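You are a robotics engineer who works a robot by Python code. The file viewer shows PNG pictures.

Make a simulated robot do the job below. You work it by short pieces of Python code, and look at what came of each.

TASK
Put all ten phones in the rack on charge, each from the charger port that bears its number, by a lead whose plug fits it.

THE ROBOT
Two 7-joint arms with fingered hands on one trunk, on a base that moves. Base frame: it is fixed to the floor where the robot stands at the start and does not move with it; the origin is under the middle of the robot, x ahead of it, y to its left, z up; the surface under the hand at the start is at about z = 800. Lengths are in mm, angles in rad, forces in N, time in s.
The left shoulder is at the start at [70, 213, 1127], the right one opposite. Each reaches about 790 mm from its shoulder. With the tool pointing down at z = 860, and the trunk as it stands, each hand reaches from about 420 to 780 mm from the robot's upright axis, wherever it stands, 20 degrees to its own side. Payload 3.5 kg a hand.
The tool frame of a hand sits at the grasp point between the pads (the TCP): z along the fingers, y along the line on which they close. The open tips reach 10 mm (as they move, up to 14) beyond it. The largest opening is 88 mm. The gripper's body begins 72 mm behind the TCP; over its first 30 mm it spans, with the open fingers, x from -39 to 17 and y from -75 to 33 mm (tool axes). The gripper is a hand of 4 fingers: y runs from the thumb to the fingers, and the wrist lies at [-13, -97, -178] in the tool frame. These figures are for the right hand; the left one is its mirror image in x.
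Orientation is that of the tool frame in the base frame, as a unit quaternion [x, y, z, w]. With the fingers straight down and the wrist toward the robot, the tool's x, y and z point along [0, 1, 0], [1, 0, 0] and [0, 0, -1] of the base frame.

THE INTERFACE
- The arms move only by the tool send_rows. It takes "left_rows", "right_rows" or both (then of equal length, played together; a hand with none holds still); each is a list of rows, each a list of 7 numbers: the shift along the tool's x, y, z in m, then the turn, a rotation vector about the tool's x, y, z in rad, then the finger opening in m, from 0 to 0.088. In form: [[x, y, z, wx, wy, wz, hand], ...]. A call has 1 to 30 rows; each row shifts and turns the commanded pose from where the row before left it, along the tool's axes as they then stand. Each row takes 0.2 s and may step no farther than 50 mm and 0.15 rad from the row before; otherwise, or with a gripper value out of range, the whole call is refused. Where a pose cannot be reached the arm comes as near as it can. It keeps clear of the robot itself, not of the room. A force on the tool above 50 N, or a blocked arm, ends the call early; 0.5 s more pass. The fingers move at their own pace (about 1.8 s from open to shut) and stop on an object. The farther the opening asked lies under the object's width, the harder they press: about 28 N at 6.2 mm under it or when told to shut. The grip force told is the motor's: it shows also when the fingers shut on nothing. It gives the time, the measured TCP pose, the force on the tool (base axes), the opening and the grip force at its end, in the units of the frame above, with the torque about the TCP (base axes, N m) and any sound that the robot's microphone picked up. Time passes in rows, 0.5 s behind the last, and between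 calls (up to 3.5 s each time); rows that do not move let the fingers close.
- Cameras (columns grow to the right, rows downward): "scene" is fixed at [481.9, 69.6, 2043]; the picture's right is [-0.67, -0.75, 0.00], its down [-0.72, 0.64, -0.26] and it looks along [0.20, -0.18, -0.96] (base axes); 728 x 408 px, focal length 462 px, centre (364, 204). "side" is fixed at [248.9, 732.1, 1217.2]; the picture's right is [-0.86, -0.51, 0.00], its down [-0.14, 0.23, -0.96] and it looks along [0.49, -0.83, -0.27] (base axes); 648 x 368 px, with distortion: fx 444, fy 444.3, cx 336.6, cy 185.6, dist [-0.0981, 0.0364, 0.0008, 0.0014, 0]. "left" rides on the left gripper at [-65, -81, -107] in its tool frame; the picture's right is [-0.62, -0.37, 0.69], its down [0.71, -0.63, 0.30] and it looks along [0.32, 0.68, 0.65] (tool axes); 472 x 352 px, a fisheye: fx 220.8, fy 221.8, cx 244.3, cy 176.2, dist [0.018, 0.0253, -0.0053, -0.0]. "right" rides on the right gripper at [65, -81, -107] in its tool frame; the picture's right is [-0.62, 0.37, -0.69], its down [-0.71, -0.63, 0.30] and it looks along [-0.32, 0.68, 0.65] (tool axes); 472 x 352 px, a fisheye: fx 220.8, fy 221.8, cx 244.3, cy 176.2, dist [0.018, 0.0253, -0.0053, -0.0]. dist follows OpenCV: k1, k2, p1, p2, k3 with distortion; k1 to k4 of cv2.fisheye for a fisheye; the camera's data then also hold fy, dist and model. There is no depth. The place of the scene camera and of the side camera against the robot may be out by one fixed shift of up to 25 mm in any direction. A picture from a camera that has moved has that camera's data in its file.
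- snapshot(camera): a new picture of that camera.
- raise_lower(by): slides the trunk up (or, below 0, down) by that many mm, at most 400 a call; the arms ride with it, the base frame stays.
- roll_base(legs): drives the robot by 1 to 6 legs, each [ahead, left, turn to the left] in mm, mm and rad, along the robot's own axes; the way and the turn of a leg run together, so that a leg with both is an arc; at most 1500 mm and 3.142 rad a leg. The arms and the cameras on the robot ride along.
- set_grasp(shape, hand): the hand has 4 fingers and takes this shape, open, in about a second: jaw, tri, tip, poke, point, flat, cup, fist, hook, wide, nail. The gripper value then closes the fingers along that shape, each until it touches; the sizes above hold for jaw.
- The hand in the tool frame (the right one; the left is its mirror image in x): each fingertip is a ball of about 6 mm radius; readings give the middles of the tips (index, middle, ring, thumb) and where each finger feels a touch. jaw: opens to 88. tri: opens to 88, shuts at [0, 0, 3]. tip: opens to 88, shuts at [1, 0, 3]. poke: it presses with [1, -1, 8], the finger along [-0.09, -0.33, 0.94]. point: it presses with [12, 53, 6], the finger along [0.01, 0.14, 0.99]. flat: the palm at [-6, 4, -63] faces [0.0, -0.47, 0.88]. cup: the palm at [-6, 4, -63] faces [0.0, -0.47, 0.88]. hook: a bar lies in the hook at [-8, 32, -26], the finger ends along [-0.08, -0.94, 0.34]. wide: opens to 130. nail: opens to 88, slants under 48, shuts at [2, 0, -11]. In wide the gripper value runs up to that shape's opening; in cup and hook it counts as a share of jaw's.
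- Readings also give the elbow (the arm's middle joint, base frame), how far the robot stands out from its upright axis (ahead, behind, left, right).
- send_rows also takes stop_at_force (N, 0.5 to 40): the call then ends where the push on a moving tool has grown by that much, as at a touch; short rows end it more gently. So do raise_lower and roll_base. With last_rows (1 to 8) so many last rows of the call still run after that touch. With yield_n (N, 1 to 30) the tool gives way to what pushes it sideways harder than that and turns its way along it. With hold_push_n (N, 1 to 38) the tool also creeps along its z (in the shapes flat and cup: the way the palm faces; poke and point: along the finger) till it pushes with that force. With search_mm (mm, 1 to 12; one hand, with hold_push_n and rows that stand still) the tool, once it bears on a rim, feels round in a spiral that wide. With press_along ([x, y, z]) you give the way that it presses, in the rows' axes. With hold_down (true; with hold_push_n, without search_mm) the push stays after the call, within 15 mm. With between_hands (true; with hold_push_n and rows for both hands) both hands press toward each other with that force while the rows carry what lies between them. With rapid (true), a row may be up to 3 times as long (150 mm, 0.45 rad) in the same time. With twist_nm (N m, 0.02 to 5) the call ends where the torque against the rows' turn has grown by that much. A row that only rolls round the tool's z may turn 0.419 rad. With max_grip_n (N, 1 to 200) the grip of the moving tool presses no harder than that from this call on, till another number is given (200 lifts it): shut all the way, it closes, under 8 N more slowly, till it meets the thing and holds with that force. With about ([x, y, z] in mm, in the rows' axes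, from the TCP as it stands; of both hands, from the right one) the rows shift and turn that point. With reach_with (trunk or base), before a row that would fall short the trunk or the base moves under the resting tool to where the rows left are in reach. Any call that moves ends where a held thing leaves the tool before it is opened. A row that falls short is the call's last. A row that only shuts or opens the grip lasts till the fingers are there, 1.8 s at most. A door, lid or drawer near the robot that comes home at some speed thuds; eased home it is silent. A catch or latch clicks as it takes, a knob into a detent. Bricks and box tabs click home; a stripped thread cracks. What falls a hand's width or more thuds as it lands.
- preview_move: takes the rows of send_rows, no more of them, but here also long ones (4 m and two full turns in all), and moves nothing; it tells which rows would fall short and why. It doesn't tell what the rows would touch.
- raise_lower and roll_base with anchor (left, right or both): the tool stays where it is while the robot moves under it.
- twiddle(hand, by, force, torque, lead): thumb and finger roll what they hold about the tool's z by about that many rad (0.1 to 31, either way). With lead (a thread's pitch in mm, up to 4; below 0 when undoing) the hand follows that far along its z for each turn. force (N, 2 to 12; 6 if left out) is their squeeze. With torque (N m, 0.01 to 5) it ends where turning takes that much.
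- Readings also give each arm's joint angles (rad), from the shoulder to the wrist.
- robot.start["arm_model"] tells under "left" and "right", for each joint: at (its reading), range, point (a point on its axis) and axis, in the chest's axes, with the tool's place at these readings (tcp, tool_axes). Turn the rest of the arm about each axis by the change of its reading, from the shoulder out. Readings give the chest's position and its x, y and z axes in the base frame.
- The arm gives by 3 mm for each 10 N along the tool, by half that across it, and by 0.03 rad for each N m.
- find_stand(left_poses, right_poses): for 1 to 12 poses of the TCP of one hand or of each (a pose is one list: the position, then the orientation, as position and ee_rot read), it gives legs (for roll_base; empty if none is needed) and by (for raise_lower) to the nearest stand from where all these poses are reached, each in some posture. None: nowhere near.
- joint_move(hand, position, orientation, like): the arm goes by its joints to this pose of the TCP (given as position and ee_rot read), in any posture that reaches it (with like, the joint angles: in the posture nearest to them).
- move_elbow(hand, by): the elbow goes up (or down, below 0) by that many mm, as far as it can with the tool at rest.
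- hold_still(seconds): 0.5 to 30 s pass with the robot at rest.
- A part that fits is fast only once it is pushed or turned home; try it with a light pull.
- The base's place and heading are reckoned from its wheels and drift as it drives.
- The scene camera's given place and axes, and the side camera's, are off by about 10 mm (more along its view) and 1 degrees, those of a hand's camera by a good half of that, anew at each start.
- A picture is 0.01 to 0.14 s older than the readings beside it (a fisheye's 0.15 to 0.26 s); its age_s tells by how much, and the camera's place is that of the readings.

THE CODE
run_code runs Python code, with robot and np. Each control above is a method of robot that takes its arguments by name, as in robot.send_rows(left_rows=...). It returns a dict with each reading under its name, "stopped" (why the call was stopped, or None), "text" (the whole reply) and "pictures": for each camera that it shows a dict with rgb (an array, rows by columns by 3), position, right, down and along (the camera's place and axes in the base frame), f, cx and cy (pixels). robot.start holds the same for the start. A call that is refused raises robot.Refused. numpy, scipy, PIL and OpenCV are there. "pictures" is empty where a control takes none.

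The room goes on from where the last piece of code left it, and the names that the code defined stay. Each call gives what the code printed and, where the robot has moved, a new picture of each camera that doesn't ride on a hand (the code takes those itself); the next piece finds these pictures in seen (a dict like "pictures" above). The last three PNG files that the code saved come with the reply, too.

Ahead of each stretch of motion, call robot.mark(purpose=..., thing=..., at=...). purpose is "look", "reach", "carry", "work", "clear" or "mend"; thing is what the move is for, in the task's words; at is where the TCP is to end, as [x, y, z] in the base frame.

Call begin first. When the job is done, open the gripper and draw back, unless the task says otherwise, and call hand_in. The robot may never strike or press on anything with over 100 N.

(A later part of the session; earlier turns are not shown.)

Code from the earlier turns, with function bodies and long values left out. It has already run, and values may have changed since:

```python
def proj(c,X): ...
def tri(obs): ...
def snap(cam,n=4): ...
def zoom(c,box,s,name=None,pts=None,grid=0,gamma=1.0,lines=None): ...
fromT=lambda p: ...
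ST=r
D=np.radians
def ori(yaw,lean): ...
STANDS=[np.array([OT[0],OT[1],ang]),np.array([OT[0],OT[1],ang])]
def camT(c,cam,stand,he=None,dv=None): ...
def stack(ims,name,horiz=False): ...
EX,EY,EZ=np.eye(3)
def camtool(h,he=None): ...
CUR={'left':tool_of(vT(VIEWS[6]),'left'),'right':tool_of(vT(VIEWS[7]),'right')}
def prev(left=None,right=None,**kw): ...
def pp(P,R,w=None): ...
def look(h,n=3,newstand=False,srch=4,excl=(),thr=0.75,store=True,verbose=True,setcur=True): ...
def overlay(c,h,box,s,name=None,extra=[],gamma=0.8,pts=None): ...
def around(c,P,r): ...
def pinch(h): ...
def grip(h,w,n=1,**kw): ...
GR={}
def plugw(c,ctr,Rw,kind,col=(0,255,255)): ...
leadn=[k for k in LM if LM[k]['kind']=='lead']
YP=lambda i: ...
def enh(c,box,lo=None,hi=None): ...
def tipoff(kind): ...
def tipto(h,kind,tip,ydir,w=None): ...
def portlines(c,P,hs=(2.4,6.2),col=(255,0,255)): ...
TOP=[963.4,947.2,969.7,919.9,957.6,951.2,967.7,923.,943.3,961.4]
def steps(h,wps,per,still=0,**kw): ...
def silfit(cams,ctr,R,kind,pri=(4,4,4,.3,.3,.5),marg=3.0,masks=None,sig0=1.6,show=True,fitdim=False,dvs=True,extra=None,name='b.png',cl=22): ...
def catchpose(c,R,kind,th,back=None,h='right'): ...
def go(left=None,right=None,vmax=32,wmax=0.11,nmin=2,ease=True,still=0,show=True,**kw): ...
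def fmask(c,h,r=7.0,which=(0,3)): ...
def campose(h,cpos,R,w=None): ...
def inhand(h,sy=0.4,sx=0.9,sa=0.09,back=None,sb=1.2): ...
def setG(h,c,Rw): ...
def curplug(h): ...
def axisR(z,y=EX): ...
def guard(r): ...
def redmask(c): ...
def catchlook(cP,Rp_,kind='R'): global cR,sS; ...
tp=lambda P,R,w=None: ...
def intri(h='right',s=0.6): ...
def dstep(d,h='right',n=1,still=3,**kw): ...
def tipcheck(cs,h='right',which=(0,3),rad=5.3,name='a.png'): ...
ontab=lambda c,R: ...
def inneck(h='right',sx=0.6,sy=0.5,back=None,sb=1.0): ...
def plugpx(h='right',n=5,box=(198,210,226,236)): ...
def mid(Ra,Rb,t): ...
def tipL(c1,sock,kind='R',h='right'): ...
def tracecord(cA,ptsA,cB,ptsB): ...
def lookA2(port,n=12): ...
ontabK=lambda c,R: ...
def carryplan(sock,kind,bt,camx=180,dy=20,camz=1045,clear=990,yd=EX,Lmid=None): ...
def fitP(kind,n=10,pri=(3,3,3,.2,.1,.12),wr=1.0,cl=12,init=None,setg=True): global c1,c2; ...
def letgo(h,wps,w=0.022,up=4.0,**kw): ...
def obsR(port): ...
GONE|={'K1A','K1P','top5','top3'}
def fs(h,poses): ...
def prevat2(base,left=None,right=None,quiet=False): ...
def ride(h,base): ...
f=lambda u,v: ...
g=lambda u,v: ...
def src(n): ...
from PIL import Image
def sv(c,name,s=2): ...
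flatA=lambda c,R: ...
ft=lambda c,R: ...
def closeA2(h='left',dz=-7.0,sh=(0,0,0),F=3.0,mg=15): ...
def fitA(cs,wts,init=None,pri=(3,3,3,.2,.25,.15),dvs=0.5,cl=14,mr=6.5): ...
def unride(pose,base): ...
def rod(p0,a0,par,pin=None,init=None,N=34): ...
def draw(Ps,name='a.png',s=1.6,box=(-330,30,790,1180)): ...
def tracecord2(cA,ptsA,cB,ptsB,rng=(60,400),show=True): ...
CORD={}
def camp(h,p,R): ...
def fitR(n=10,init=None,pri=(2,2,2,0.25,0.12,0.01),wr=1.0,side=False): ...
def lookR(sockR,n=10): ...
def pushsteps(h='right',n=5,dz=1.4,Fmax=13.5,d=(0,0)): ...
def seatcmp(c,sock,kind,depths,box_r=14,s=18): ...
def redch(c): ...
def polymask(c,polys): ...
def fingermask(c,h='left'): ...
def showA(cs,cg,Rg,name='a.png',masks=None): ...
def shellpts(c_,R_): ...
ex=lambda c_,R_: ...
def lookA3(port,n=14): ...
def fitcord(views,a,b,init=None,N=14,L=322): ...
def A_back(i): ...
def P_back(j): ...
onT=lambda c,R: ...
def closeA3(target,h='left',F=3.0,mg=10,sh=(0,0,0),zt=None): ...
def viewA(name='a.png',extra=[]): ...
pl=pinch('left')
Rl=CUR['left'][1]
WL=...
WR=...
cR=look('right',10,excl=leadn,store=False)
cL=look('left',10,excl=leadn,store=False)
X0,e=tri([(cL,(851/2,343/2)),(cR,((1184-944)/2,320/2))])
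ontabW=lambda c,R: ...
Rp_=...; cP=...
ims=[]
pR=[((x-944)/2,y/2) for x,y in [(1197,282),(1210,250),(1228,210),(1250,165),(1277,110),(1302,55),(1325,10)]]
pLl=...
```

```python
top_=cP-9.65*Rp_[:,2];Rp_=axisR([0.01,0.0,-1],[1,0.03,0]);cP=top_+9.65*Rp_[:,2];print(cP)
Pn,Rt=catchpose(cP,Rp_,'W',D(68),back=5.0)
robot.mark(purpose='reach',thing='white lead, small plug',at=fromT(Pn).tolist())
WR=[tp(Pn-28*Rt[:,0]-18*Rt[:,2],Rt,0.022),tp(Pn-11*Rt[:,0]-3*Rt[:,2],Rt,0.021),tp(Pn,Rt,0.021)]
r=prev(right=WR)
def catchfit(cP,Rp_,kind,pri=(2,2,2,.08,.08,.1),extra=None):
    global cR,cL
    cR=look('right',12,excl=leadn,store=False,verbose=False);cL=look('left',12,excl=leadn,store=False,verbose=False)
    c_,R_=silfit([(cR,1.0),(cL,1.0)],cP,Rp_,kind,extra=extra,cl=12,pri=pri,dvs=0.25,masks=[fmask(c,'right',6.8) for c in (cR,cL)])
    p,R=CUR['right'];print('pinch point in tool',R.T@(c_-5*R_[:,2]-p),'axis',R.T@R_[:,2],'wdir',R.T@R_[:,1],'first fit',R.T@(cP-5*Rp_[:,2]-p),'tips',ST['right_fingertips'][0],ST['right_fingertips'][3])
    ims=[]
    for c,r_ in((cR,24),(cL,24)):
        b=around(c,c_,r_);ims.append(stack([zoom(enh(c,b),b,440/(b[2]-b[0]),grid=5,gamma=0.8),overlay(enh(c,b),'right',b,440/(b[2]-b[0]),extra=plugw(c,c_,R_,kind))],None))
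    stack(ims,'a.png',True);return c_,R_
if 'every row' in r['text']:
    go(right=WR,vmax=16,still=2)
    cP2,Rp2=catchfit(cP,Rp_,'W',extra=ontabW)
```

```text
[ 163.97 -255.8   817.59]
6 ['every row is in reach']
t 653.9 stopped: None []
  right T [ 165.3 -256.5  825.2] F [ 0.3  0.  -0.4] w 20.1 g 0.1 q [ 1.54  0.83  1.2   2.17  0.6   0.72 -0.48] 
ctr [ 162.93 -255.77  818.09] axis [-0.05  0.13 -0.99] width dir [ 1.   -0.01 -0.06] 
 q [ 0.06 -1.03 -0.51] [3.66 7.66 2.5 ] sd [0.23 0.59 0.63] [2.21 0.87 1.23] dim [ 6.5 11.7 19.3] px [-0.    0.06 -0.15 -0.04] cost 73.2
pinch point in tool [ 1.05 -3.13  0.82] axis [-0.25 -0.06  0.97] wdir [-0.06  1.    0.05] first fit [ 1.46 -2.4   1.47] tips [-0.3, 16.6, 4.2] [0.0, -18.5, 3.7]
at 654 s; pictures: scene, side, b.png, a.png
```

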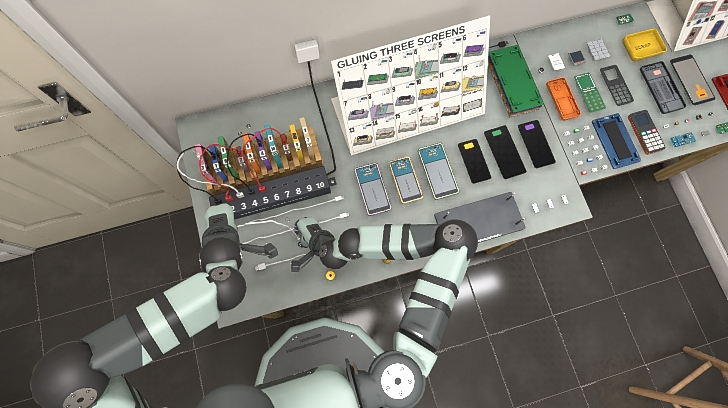

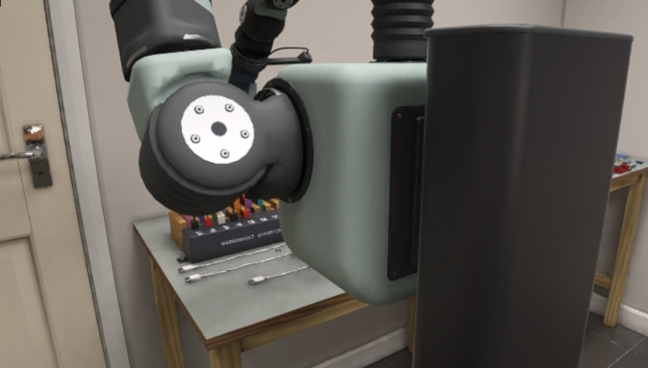

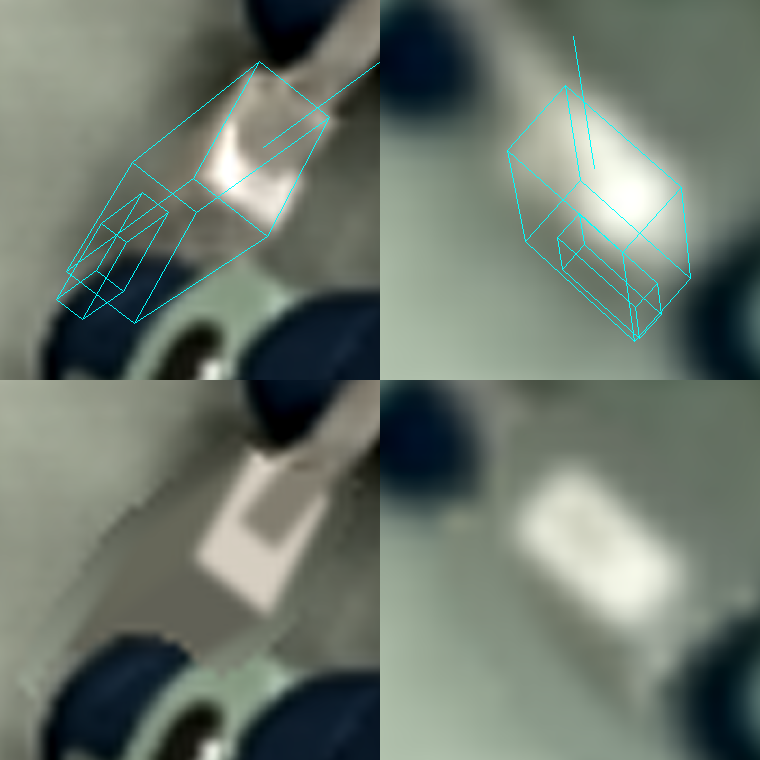

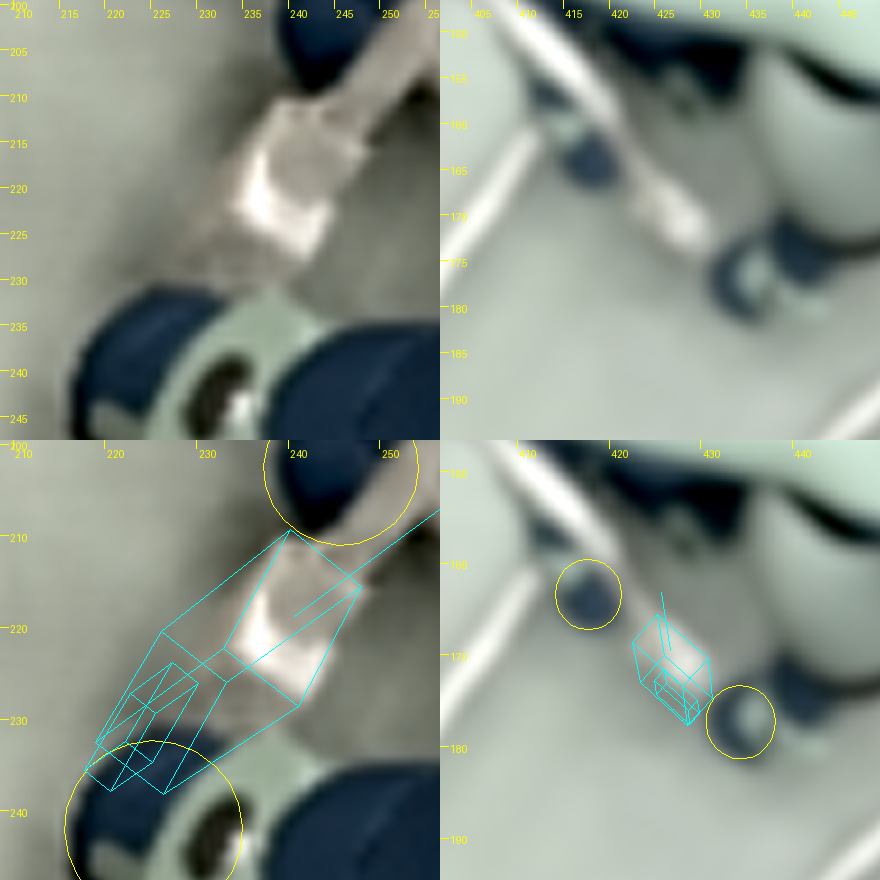

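```python
p,R=CUR['right']
steps('right',[(p+R@np.array([0.8,-2.1,-1.4]),R)],[1])
r=grip('right',0.0,n=2,max_grip_n=6);print(ST['right_fingertips'],ST.get('right_touch'))
cP3,Rp3=catchfit(cP2,mid(Rp_,Rp2,0.5),'W',extra=inhand('right'))
```

```text
t 654.4 stopped None [] cmd [-2.12  0.16  1.58] read [-1.98  0.78  2.5 ] F [-1.02 -0.41 -0.3 ] g 0.1 None
t 655.9 stopped: None []
  right T [ 163.3 -255.7  827.5] F [-0.  -0.2  0.2] w 8.0 g 6.2 q [ 1.54  0.83  1.2   2.18  0.6   0.72 -0.47]  [[-0.2, 5.5, 4.4], -, -, [-0.7, -7.7, 1.8]]
[[1.1, 9.7, 3.4], [-7.8, -3.3, -44.0], [-21.5, -6.7, -51.4], [0.1, -11.7, 1.8]] [[-0.2, 5.5, 4.4], None, None, [-0.7, -7.7, 1.8]]
ctr [ 163.54 -254.62  819.91] axis [-0.05  0.13 -0.99] width dir [ 1.    0.08 -0.04] 
 q [ 1.27  0.58 -1.75] [ 1.35  4.   -3.75] sd [0.23 0.38 0.82] [1.98 1.21 1.77] dim [ 6.5 11.7 19.3] px [-0.04  0.01  0.17 -0.12] cost 31.9
pinch point in tool [ 2.05 -0.42  0.95] axis [-0.24 -0.05  0.97] wdir [0.03 1.   0.06] first fit [ 0.64 -1.19  2.3 ] tips [1.1, 9.7, 3.4] [0.1, -11.7, 1.8]
at 656 s; pictures: scene, side, b.png, a.png
```

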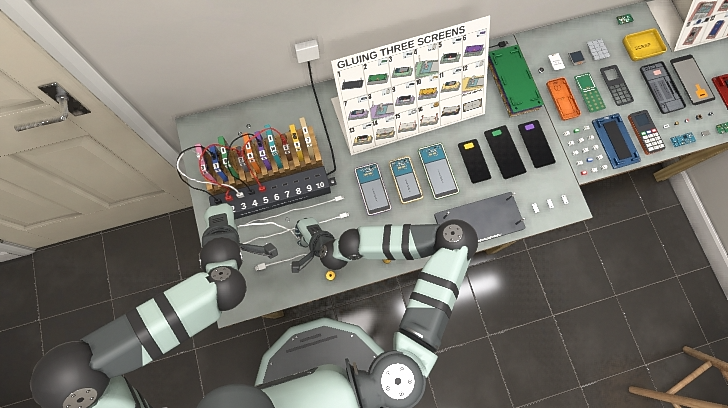

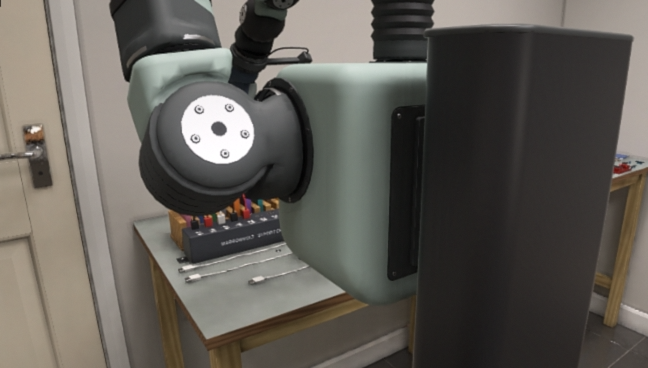

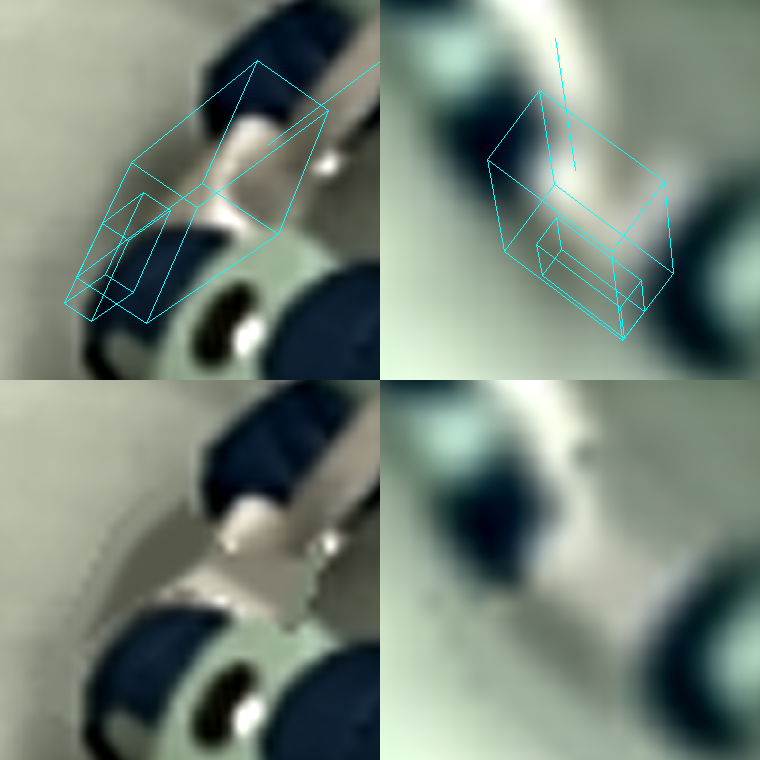

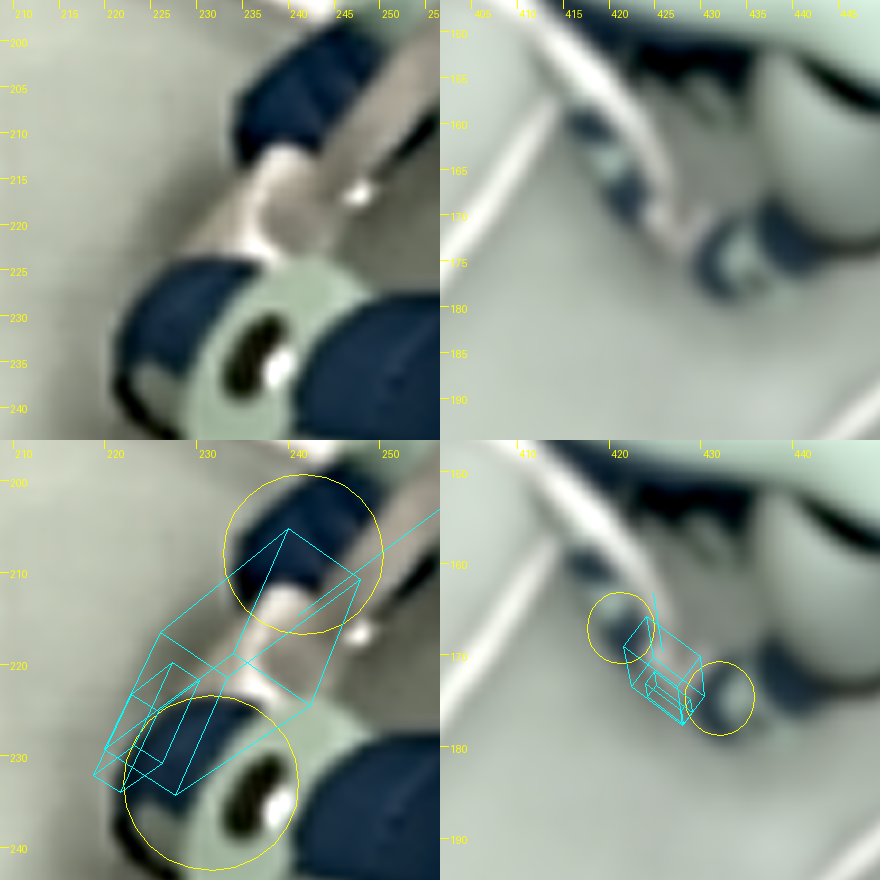

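```python
ax=np.array([-0.33,-0.02,0.944]);ax/=np.linalg.norm(ax);GR['right']=(np.array([0.3,-1.0,2.8])+5*ax,axisR(ax,[0,1,0]))
sock=np.array([400,YP(3),TOP[2]]);print(sock)
Lobs=campose('left',[180,sock[1]+20,1048],ori(D(45),D(-38)))
R1_=tipto('right','W',[268,-218,945],EX)
(pl,Rl),(pr,Rr)=CUR['left'],CUR['right'];Le=Lobs[0]
WL=[(pl+[3,8,-4],mid(Rl,Lobs[1],0.1),None),(0.65*pl+0.35*Le+[-10,25,10],mid(Rl,Lobs[1],0.45),None),(0.25*pl+0.75*Le+[-8,15,8],mid(Rl,Lobs[1],0.85),None),(Le,Lobs[1],None)]
WR=[(pr+[3,-2,22],Rr,None),(0.65*pr+0.35*R1_[0]+[-8,-12,15],mid(Rr,R1_[1],0.4),None),(0.25*pr+0.75*R1_[0]+[-6,-8,10],mid(Rr,R1_[1],0.8),None),R1_]
print([np.linalg.norm(a[0]-b[0]).round() for a,b in zip([(pl,)]+WL,[(pr,)]+WR)],Le,R1_[0])
r=prev(left=WL+[WL[-1]]*3,right=WR+[tipto('right','W',[330,-160,1085],EX),tipto('right','W',[380,-140,1070],EX),tipto('right','W',sock-[0,0,9],EX)],vmax=40,wmax=0.14)
if 'every row' in r['text']:
    robot.mark(purpose='carry',thing='white lead to phone 6 (green)',at=fromT(tipto('right','W',sock+[0,0,5],EX)[0]).tolist())
    guard(go(left=WL,right=WR,vmax=22,wmax=0.09,still=1))
    c1=look('left',12,excl=leadn,store=False);c2_=look('right',12,excl=leadn,store=False)
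    Image.fromarray(np.hstack([np.clip(c1['rgb'],0,255),np.clip(c2_['rgb'],0,255)]).astype(np.uint8)).resize((1888,704),Image.LANCZOS).save('c.png')
    cg,Rg=curplug('right');ims=[]
    for c,r_ in((c1,24),(c2_,24)):
        b=around(c,cg,r_);ims.append(stack([zoom(enh(c,b),b,440/(b[2]-b[0]),grid=5,gamma=0.8),overlay(enh(c,b),'right',b,440/(b[2]-b[0]),extra=plugw(c,cg,Rg,'W'))],None))
    stack(ims,'a.png',True);print(ST['right_fingertips'],ST['right_touch'])
```

```text
[ 400.   -140.03  969.7 ]
[np.float64(297.0), np.float64(277.0), np.float64(228.0), np.float64(168.0), np.float64(156.0)] [250.14 -70.94 924.23] [ 268.95 -219.21  969.21]
19 ['every row is in reach']
t 660.2 stopped: None []
  left T [248.6 -69.9 923.6] F [ 0.3 -0.6 -0.3] w 9.2 g 7.0 q [2.13 0.27 0.84 2.1  1.06 0.65 1.21]  [[-0.2, 7.1, 3.0], -, -, [0.3, -8.8, 3.4]]
  right T [ 267.8 -215.9  972.1] F [-0.6 -0.4  0.3] w 8.2 g 5.7 q [ 1.9   0.56  1.38  1.82  1.    0.29 -0.23]  [[1.0, 5.3, 4.2], -, -, [1.2, -7.5, 2.2]]
left n 16 inl 15 med 0.24 dv [ 1.88 -0.6   0.39] [ 1.12  0.95 -2.21] sd [0.35 0.32 0.31]
  pinch at [249.9  -72.28 919.4 ] was [251.3  -73.09 921.24] dR [-0.68  0.39  5.63]
right n 22 inl 21 med 0.2 dv [ 1.36 -0.64 -1.29] [ 1.03 -0.57 -6.  ] sd [0.38 0.37 0.26]
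  pinch at [ 268.43 -216.51  965.9 ] was [ 268.32 -217.95  965.61] dR [ 0.2  -1.28  4.43]
[[1.1, 9.7, 3.4], [-6.9, -2.4, -49.4], [-20.4, -2.9, -54.9], [1.0, -11.1, 1.7]] [[1.0, 5.3, 4.2], None, None, [1.2, -7.5, 2.2]]
at 660 s; pictures: scene, side, c.png, a.png
```

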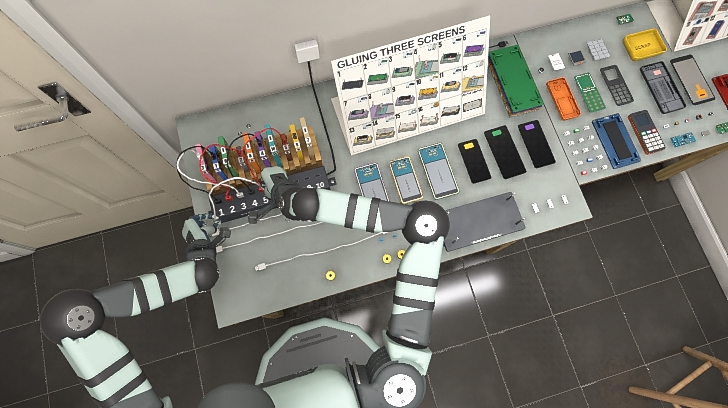

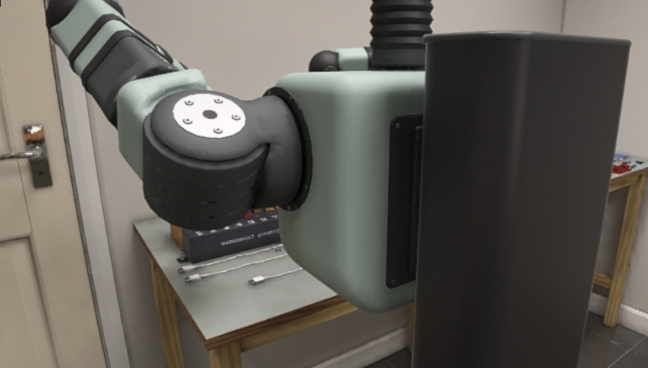

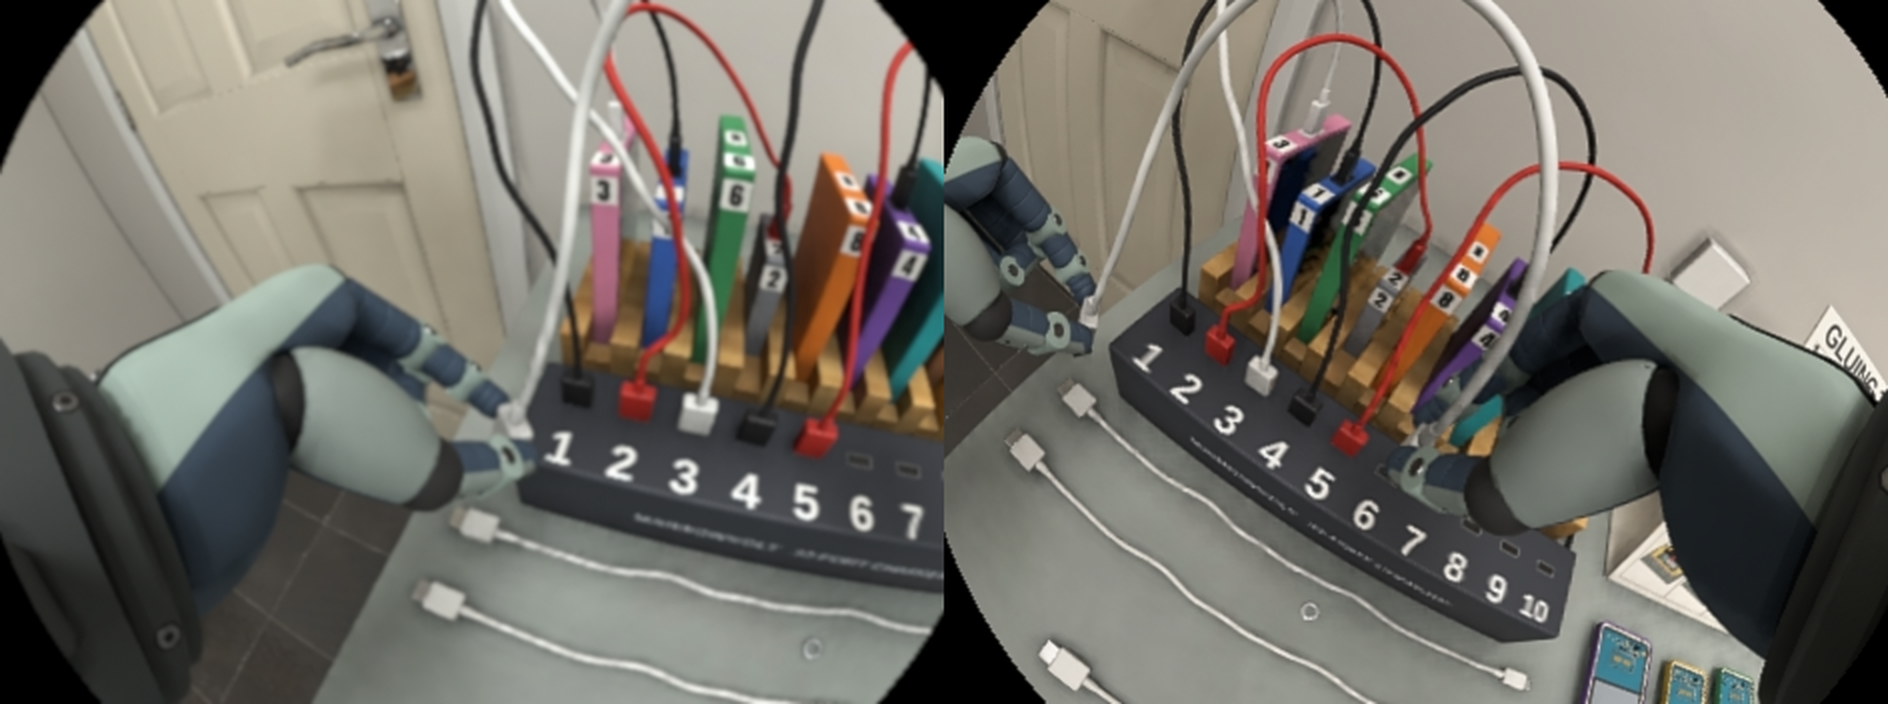

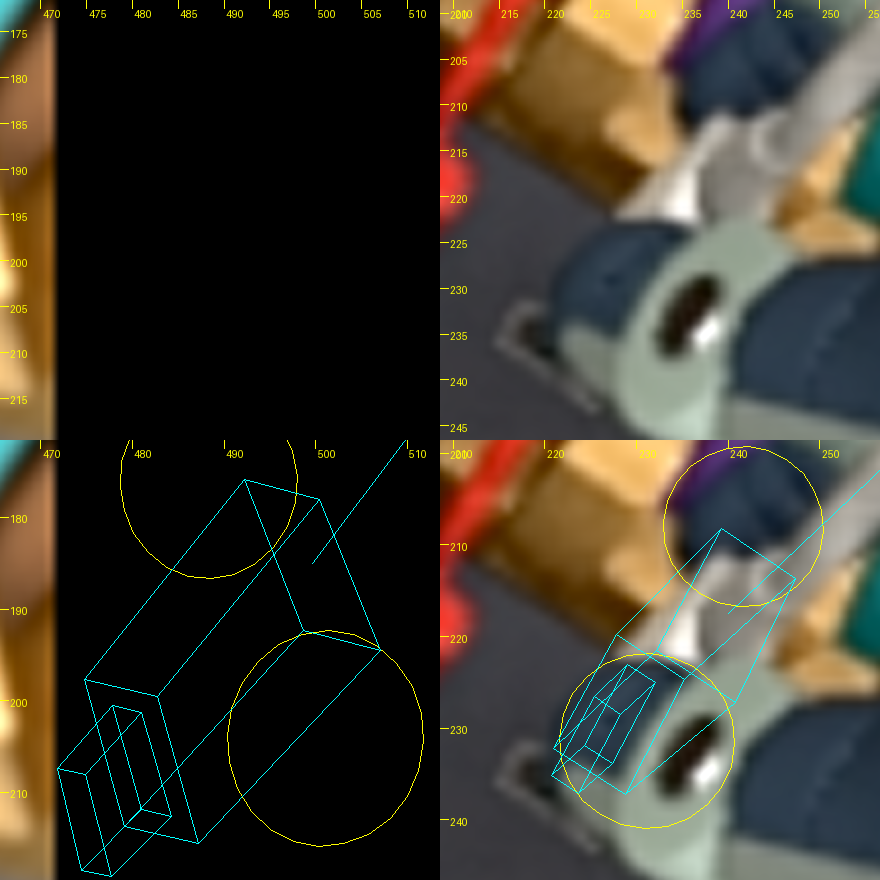

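```python
def handpts(p,R,h='right'):
    s=1 if h=='right' else -1
    caps=[((0,-11,2.5),(0,-22,-12),7),((0,-22,-12),(-3,-32,-40),10),((-3,-32,-40),(-8,-40,-70),14),((0,11,3),(3,22,-18),6.5),((3,22,-18),(5,28,-45),8),((5,28,-45),(5,20,-72),10),
      ((-8,-3,-43),(-9,14,-26),6.5),((-9,14,-26),(-9,28,-45),8),((-9,28,-45),(-9,22,-72),9),((-21,-5,-50),(-22,13,-30),6.5),((-22,13,-30),(-24,26,-48),8),((-24,26,-48),(-24,20,-74),9),
      ((2,18,-84),(2,-55,-98),15),((-24,18,-84),(-24,-55,-98),15),((-11,-40,-110),(-13,-97,-178),30),((65,-81,-107),(68,-90,-118),20),((65,-90,-118),(15,-100,-160),10)]
    return [(p+R@(np.array(a)*[s,1,1]),p+R@(np.array(b)*[s,1,1]),r) for a,b,r in caps]
def segd(C,a,b):
    e=b-a;t=np.clip((C-a)@e/(e@e),0,1);return np.linalg.norm(C-a-t[:,None]*e,axis=1)
def clear(pose,h='right',cords=None):
    H=handpts(pose[0],pose[1],h);out={}
    for k,C in (cords or CORD).items():
        d=np.array([segd(C,a,b)-r for a,b,r in H]);i,j=np.unravel_index(d.argmin(),d.shape)
        if d.min()<15: out[k]=(int(round(d.min())),int(i),C[j].round().astype(int).tolist())
    return out
for t in ([272,-185,955],[275,-180,975],[280,-175,990],[270,-170,985]):
    ph=tipto('right','W',t,EX);print(t,proj(c1,np.array(t)+[0,0,14.]),clear(ph),np.linalg.norm(camp('right',*ph[:2])-c1['position']))
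for t in ([300,-160,1040],[330,-150,1070],[378,-140,1050],[378,-140,1020],[378,-140,995],[378,-140,978],[400,-140,975],[400,-140,963]):
    print(t,clear(tipto('right','W',t,EX)))
```

```text
[272, -185, 955] [[450.76 171.66]] {} 68.24482734698253
[275, -180, 975] [[457.82 136.36]] {} 83.07240032105784
[280, -175, 990] [[457.7  101.96]] {} 95.7601743574235
[270, -170, 985] [[451.12 120.41]] {} 88.05574292504438
[300, -160, 1040] {}
[330, -150, 1070] {}
[378, -140, 1050] {}
[378, -140, 1020] {4: (9, 1, [351, -165, 1052])}
[378, -140, 995] {4: (-6, 2, [349, -163, 1050]), 2: (11, 3, [401, -128, 1009])}
[378, -140, 978] {4: (-13, 2, [345, -160, 1044]), 2: (6, 3, [402, -133, 1002])}
[400, -140, 975] {4: (-13, 2, [360, -172, 1060]), 2: (3, 3, [403, -137, 995])}
[400, -140, 963] {4: (-10, 13, [377, -193, 1060]), 2: (3, 3, [403, -143, 986])}
at 660 s; pictures: none, as the robot has not moved
```

```python
ph=tipto('right','W',[284,-177,970],EX);print(proj(c1,np.array([284,-177,984.])),clear(ph))
guard(go(right=[ph],vmax=20,still=2))
def fitW(kind='W',n=12,pri=(2,2,2,0.2,0.15,0.15),wr=0.6,init=None,setg=True,mr=6.8,cl=10):
    c1=look('left',n,excl=leadn,verbose=False,store=False);c2=look('right',n,excl=leadn,verbose=False,store=False)
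    cg,Rg=init or curplug('right')
    c3,R3=silfit([(c1,1.0),(c2,wr)],cg,Rg,kind,masks=[fmask(c1,'right',mr),rmask(c2)],cl=cl,extra=inhand('right',sy=0.5,sx=1.2,sa=0.12),dvs=0.3,pri=pri)
    p,R=CUR['right'];print('tool',R.T@(c3-p),'axis',R.T@R3[:,2],'wdir',R.T@R3[:,1],'tip',c3+tipoff(kind)*R3[:,2],'nlm',len(c1['v'].get('M',{})),len(c2['v'].get('M',{})))
    if setg: setG('right',c3,R3)
    ims=[]
    for c,r_ in((c1,22),(c2,22)):
        b=around(c,c3,r_);e=enh(c,b);s=460/(b[2]-b[0]);ims.append(stack([zoom(e,b,s,grid=5,gamma=0.8),zoom(e,b,s,gamma=0.8,lines=plugw(c,c3,R3,kind))],None))
    stack(ims,'a.png',True);return c1,c2
def rmask(c):
    "right hand's own thumb and index in its camera, shifted with the tips' readings"
    ct=camtool('right');tp_=np.array(ST['right_fingertips']);d0=proj(ct,tp_[0])[0]-proj(ct,np.array([1.1,9.7,3.4]))[0];d3=proj(ct,tp_[3])[0]-proj(ct,np.array([1.0,-11.1,1.7]))[0]
    return polymask(c,[np.array([(219,232),(221,226),(227,222),(234,221.5),(237,222.5),(241,221.5),(246,224),(249,225.5),(280,225),(280,270),(219,270)])+d3,np.array([(232,205),(233.5,212),(237,212),(241,211.5),(245,209),(250,203),(256,197),(256,185),(232,185)])+d0])
c1,c2_=fitW()
```

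```text
[[444.42 132.37]] {}
t 661.9 stopped: None []
  right T [ 284.1 -177.1  995.9] F [ 0.  -0.3 -0.1] w 9.6 g 5.7 q [ 1.94  0.4   1.39  1.67  1.03  0.24 -0.18]  [[0.6, 5.4, 2.4], -, -, [-0.2, -7.1, 2.0]]
ctr [ 282.95 -178.56  981.31] axis [-0.16 -0.12 -0.98] width dir [ 0.99 -0.06 -0.15] 
 q [-1.23 -0.87  4.85] [ 8.79 -6.89  2.54] sd [0.28 0.43 0.45] [1.71 0.68 0.8 ] dim [ 6.5 11.7 19.3] px [ 0.11 -0.12 -0.18  0.  ] cost 297.9
tool [-4.1  -2.06 11.67] axis [-0.43 -0.17  0.88] wdir [-0.11  0.98  0.14] tip [ 280.36 -180.47  964.97] nlm 15 19
at 662 s; pictures: scene, side, b.png, a.png
```

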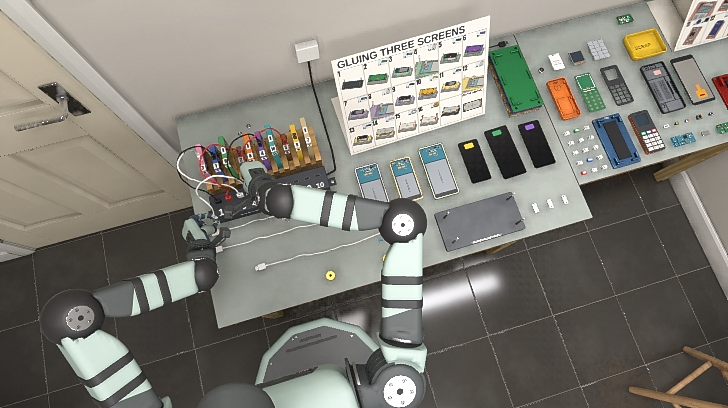

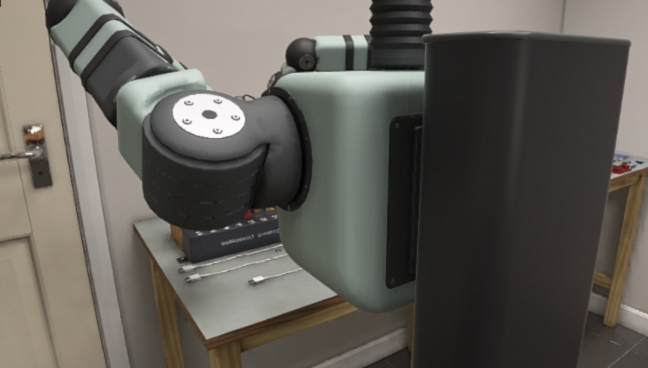

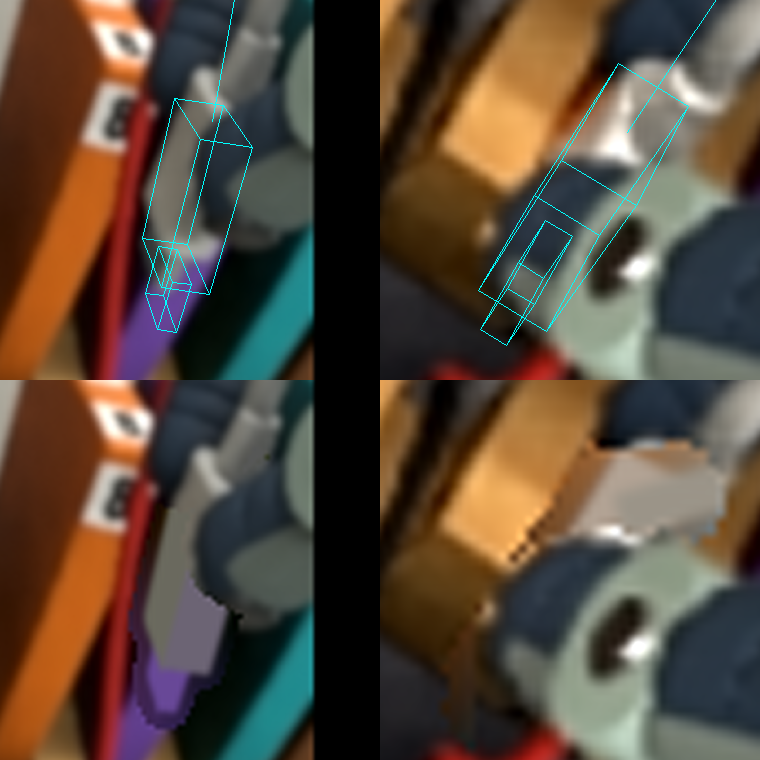

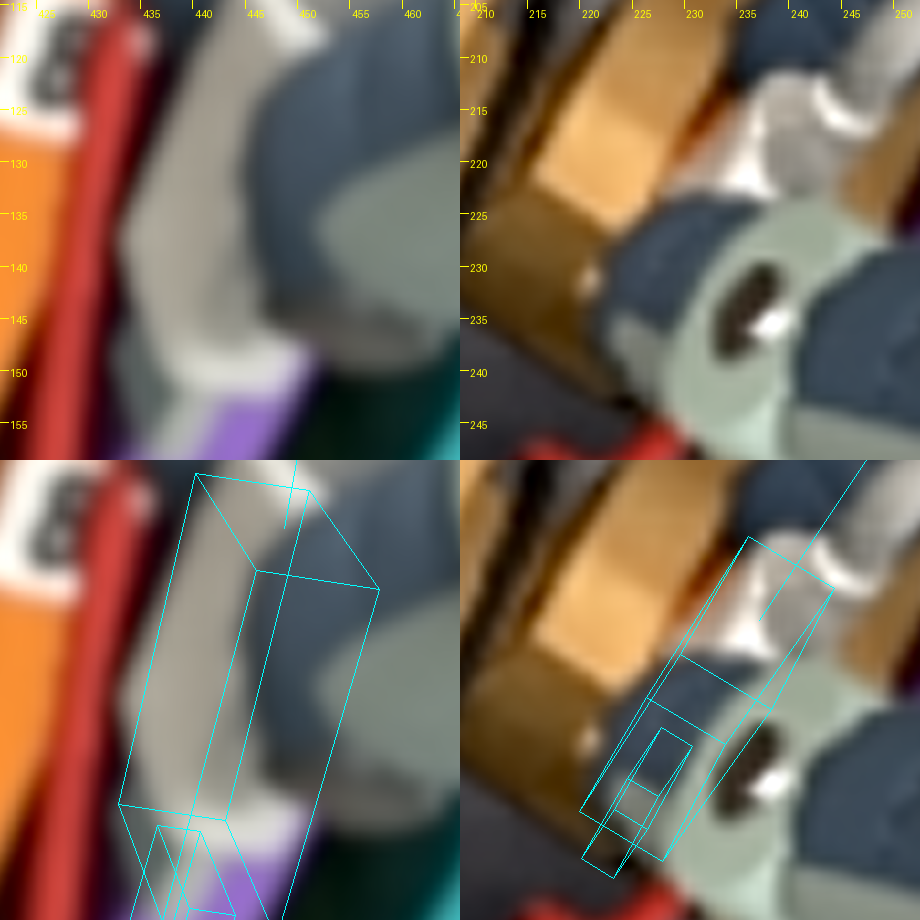

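```python
ax=np.array([-0.33,-0.02,0.944]);ax/=np.linalg.norm(ax);GR['right']=(np.array([0.3,-1.0,2.8])+5*ax,axisR(ax,[0,1,0]))
cg,Rg=curplug('right');b=(424,92,470,166);e=enh(c1,b)
stack([zoom(e,b,12,grid=5,gamma=0.8),overlay(e,'right',b,12,extra=plugw(c1,cg,Rg,'W'))],'a.png',True)
b=(218,200,256,240);e=enh(c2_,b)
stack([zoom(e,b,16,grid=5,gamma=1.0),overlay(e,'right',b,16,extra=plugw(c2_,cg,Rg,'W'))],'b.png',True)
print(ST['right_fingertips'])
```

```text
[[1.1, 9.7, 3.4], [-6.9, -2.4, -49.4], [-20.4, -2.9, -54.9], [0.4, -11.2, 1.6]]
at 662 s; pictures: a.png, b.png
```

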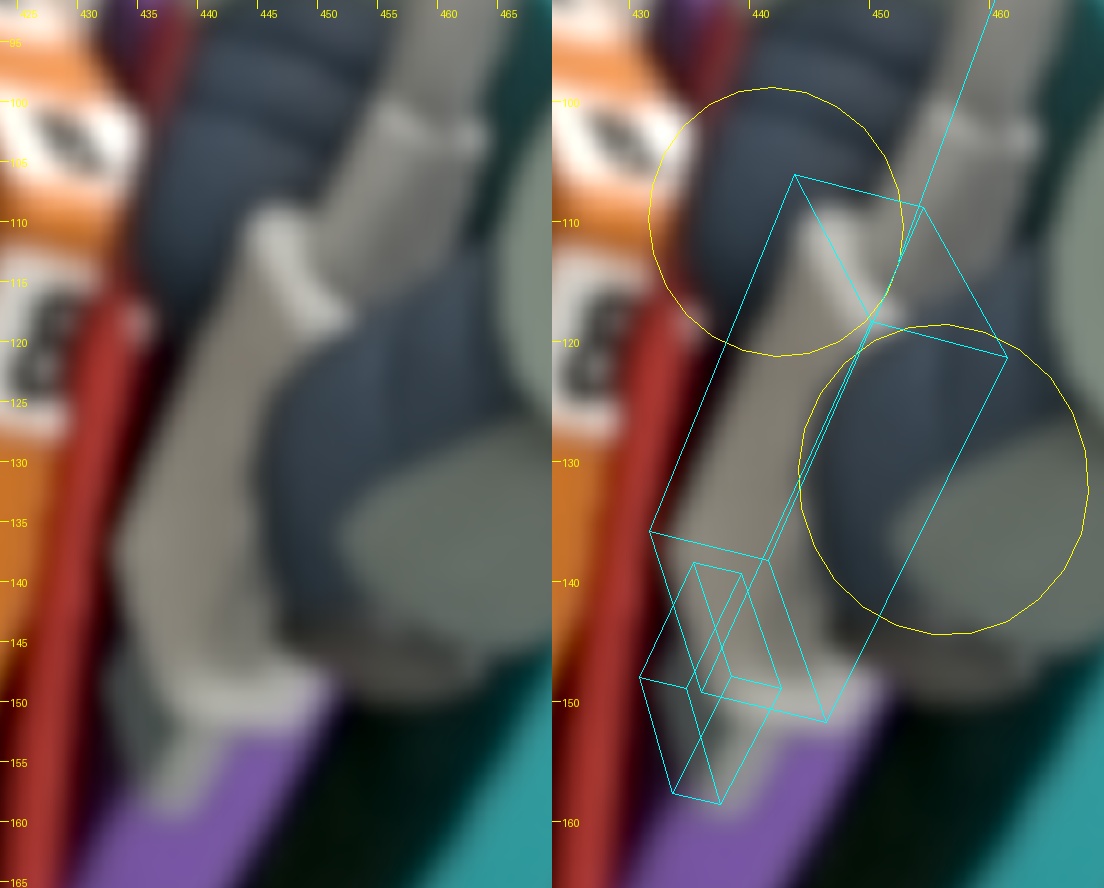

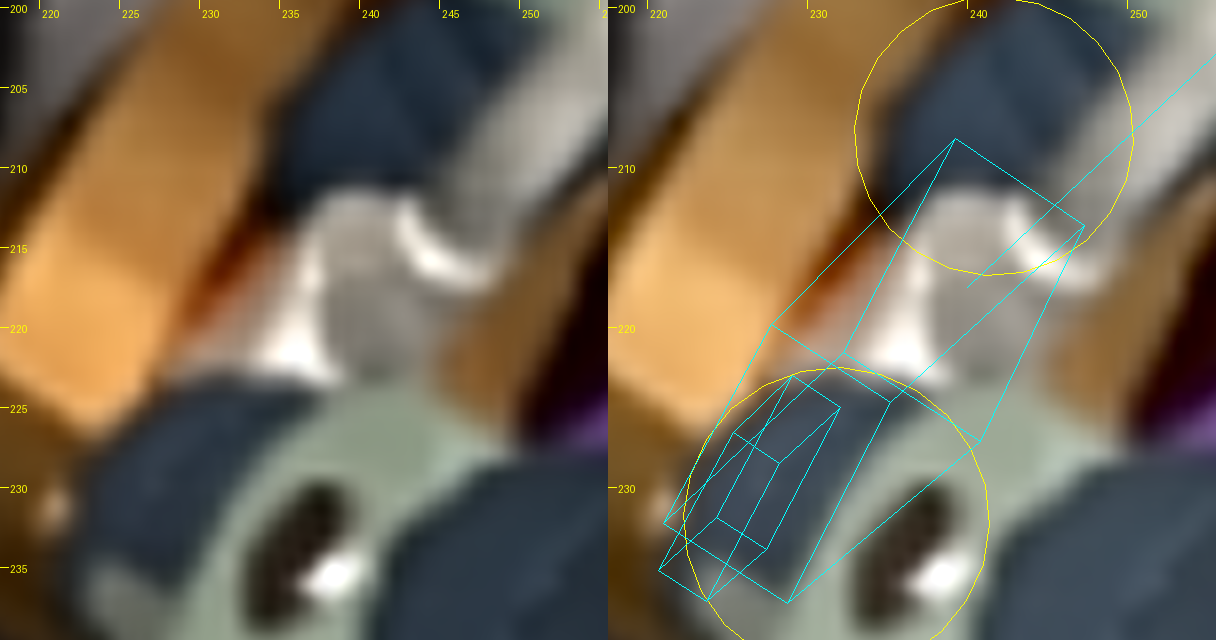

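```python
GR['right']=(np.array([-0.6,-1.1,3.0])+5*ax,axisR(ax,[0,1,0]))
path=[[292,-160,1015],[325,-143,1050],[368,-139,1045],[378,-139,1015],[378,-139,979]]
for t in path+[[308,-150,1035],[347,-140,1052]]: print(t,clear(tipto('right','W',t,EX)))
WR=[tipto('right','W',t,EX) for t in path]
r=prev(right=WR,vmax=20)
if 'every row' in r['text']:
    guard(go(right=WR,vmax=18,still=1))
    c1=look('left',10,excl=leadn,store=False);c2_=look('right',10,excl=leadn,store=False)
    Image.fromarray(np.hstack([np.clip(c1['rgb'],0,255),np.clip(c2_['rgb'],0,255)]).astype(np.uint8)).resize((1888,704),Image.LANCZOS).save('c.png')
    cg,Rg=curplug('right');ims=[]
    for c,r_ in((c1,34),(c2_,40)):
        b=around(c,cg+[8,0,-3],r_);ims.append(stack([zoom(enh(c,b),b,480/(b[2]-b[0]),grid=10,gamma=0.8),overlay(enh(c,b),'right',b,480/(b[2]-b[0]),extra=plugw(c,cg,Rg,'W')+portlines(c,sock,(4.2,1.4)))],None))
    stack(ims,'a.png',True);print(ST['right_fingertips'],ST['right_touch'])
```

```text
[292, -160, 1015] {}
[325, -143, 1050] {}
[368, -139, 1045] {}
[378, -139, 1015] {4: (8, 1, [349, -163, 1050])}
[378, -139, 979] {4: (-13, 2, [345, -160, 1044]), 2: (5, 3, [402, -133, 1002])}
[308, -150, 1035] {}
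[347, -140, 1052] {}
13 ['every row is in reach']
t 665.8 stopped: None []
  right T [ 376.7 -136.1 1006.5] F [ 0.4  0.2 -0.3] w 9.6 g 6.4 q [ 1.9   0.09  1.3   1.02  0.91 -0.01 -0.44]  [[1.2, 5.3, 2.9], -, -, [-0.3, -6.9, 2.6]]
left n 15 inl 15 med 0.21 dv [-0.13 -2.36 -1.51] [-0.72 -0.21 -1.87] sd [0.35 0.33 0.31]
  pinch at [249.81 -72.54 919.47] was [249.83 -72.86 919.36] dR [0.59 0.26 1.34]
right n 11 inl 11 med 0.32 dv [ 3.27 -1.65 -0.67] [-0.04 -1.3  -4.46] sd [0.39 0.38 0.36]
  pinch at [ 378.32 -136.35 1000.18] was [ 378.41 -138.17 1000.1 ] dR [-0.27 -0.74  3.4 ]
[[1.1, 9.7, 3.4], [-6.9, -2.4, -49.4], [-20.4, -2.9, -54.9], [0.4, -11.2, 1.6]] [[1.2, 5.3, 2.9], None, None, [-0.3, -6.9, 2.6]]
at 666 s; pictures: scene, side, c.png, a.png
```

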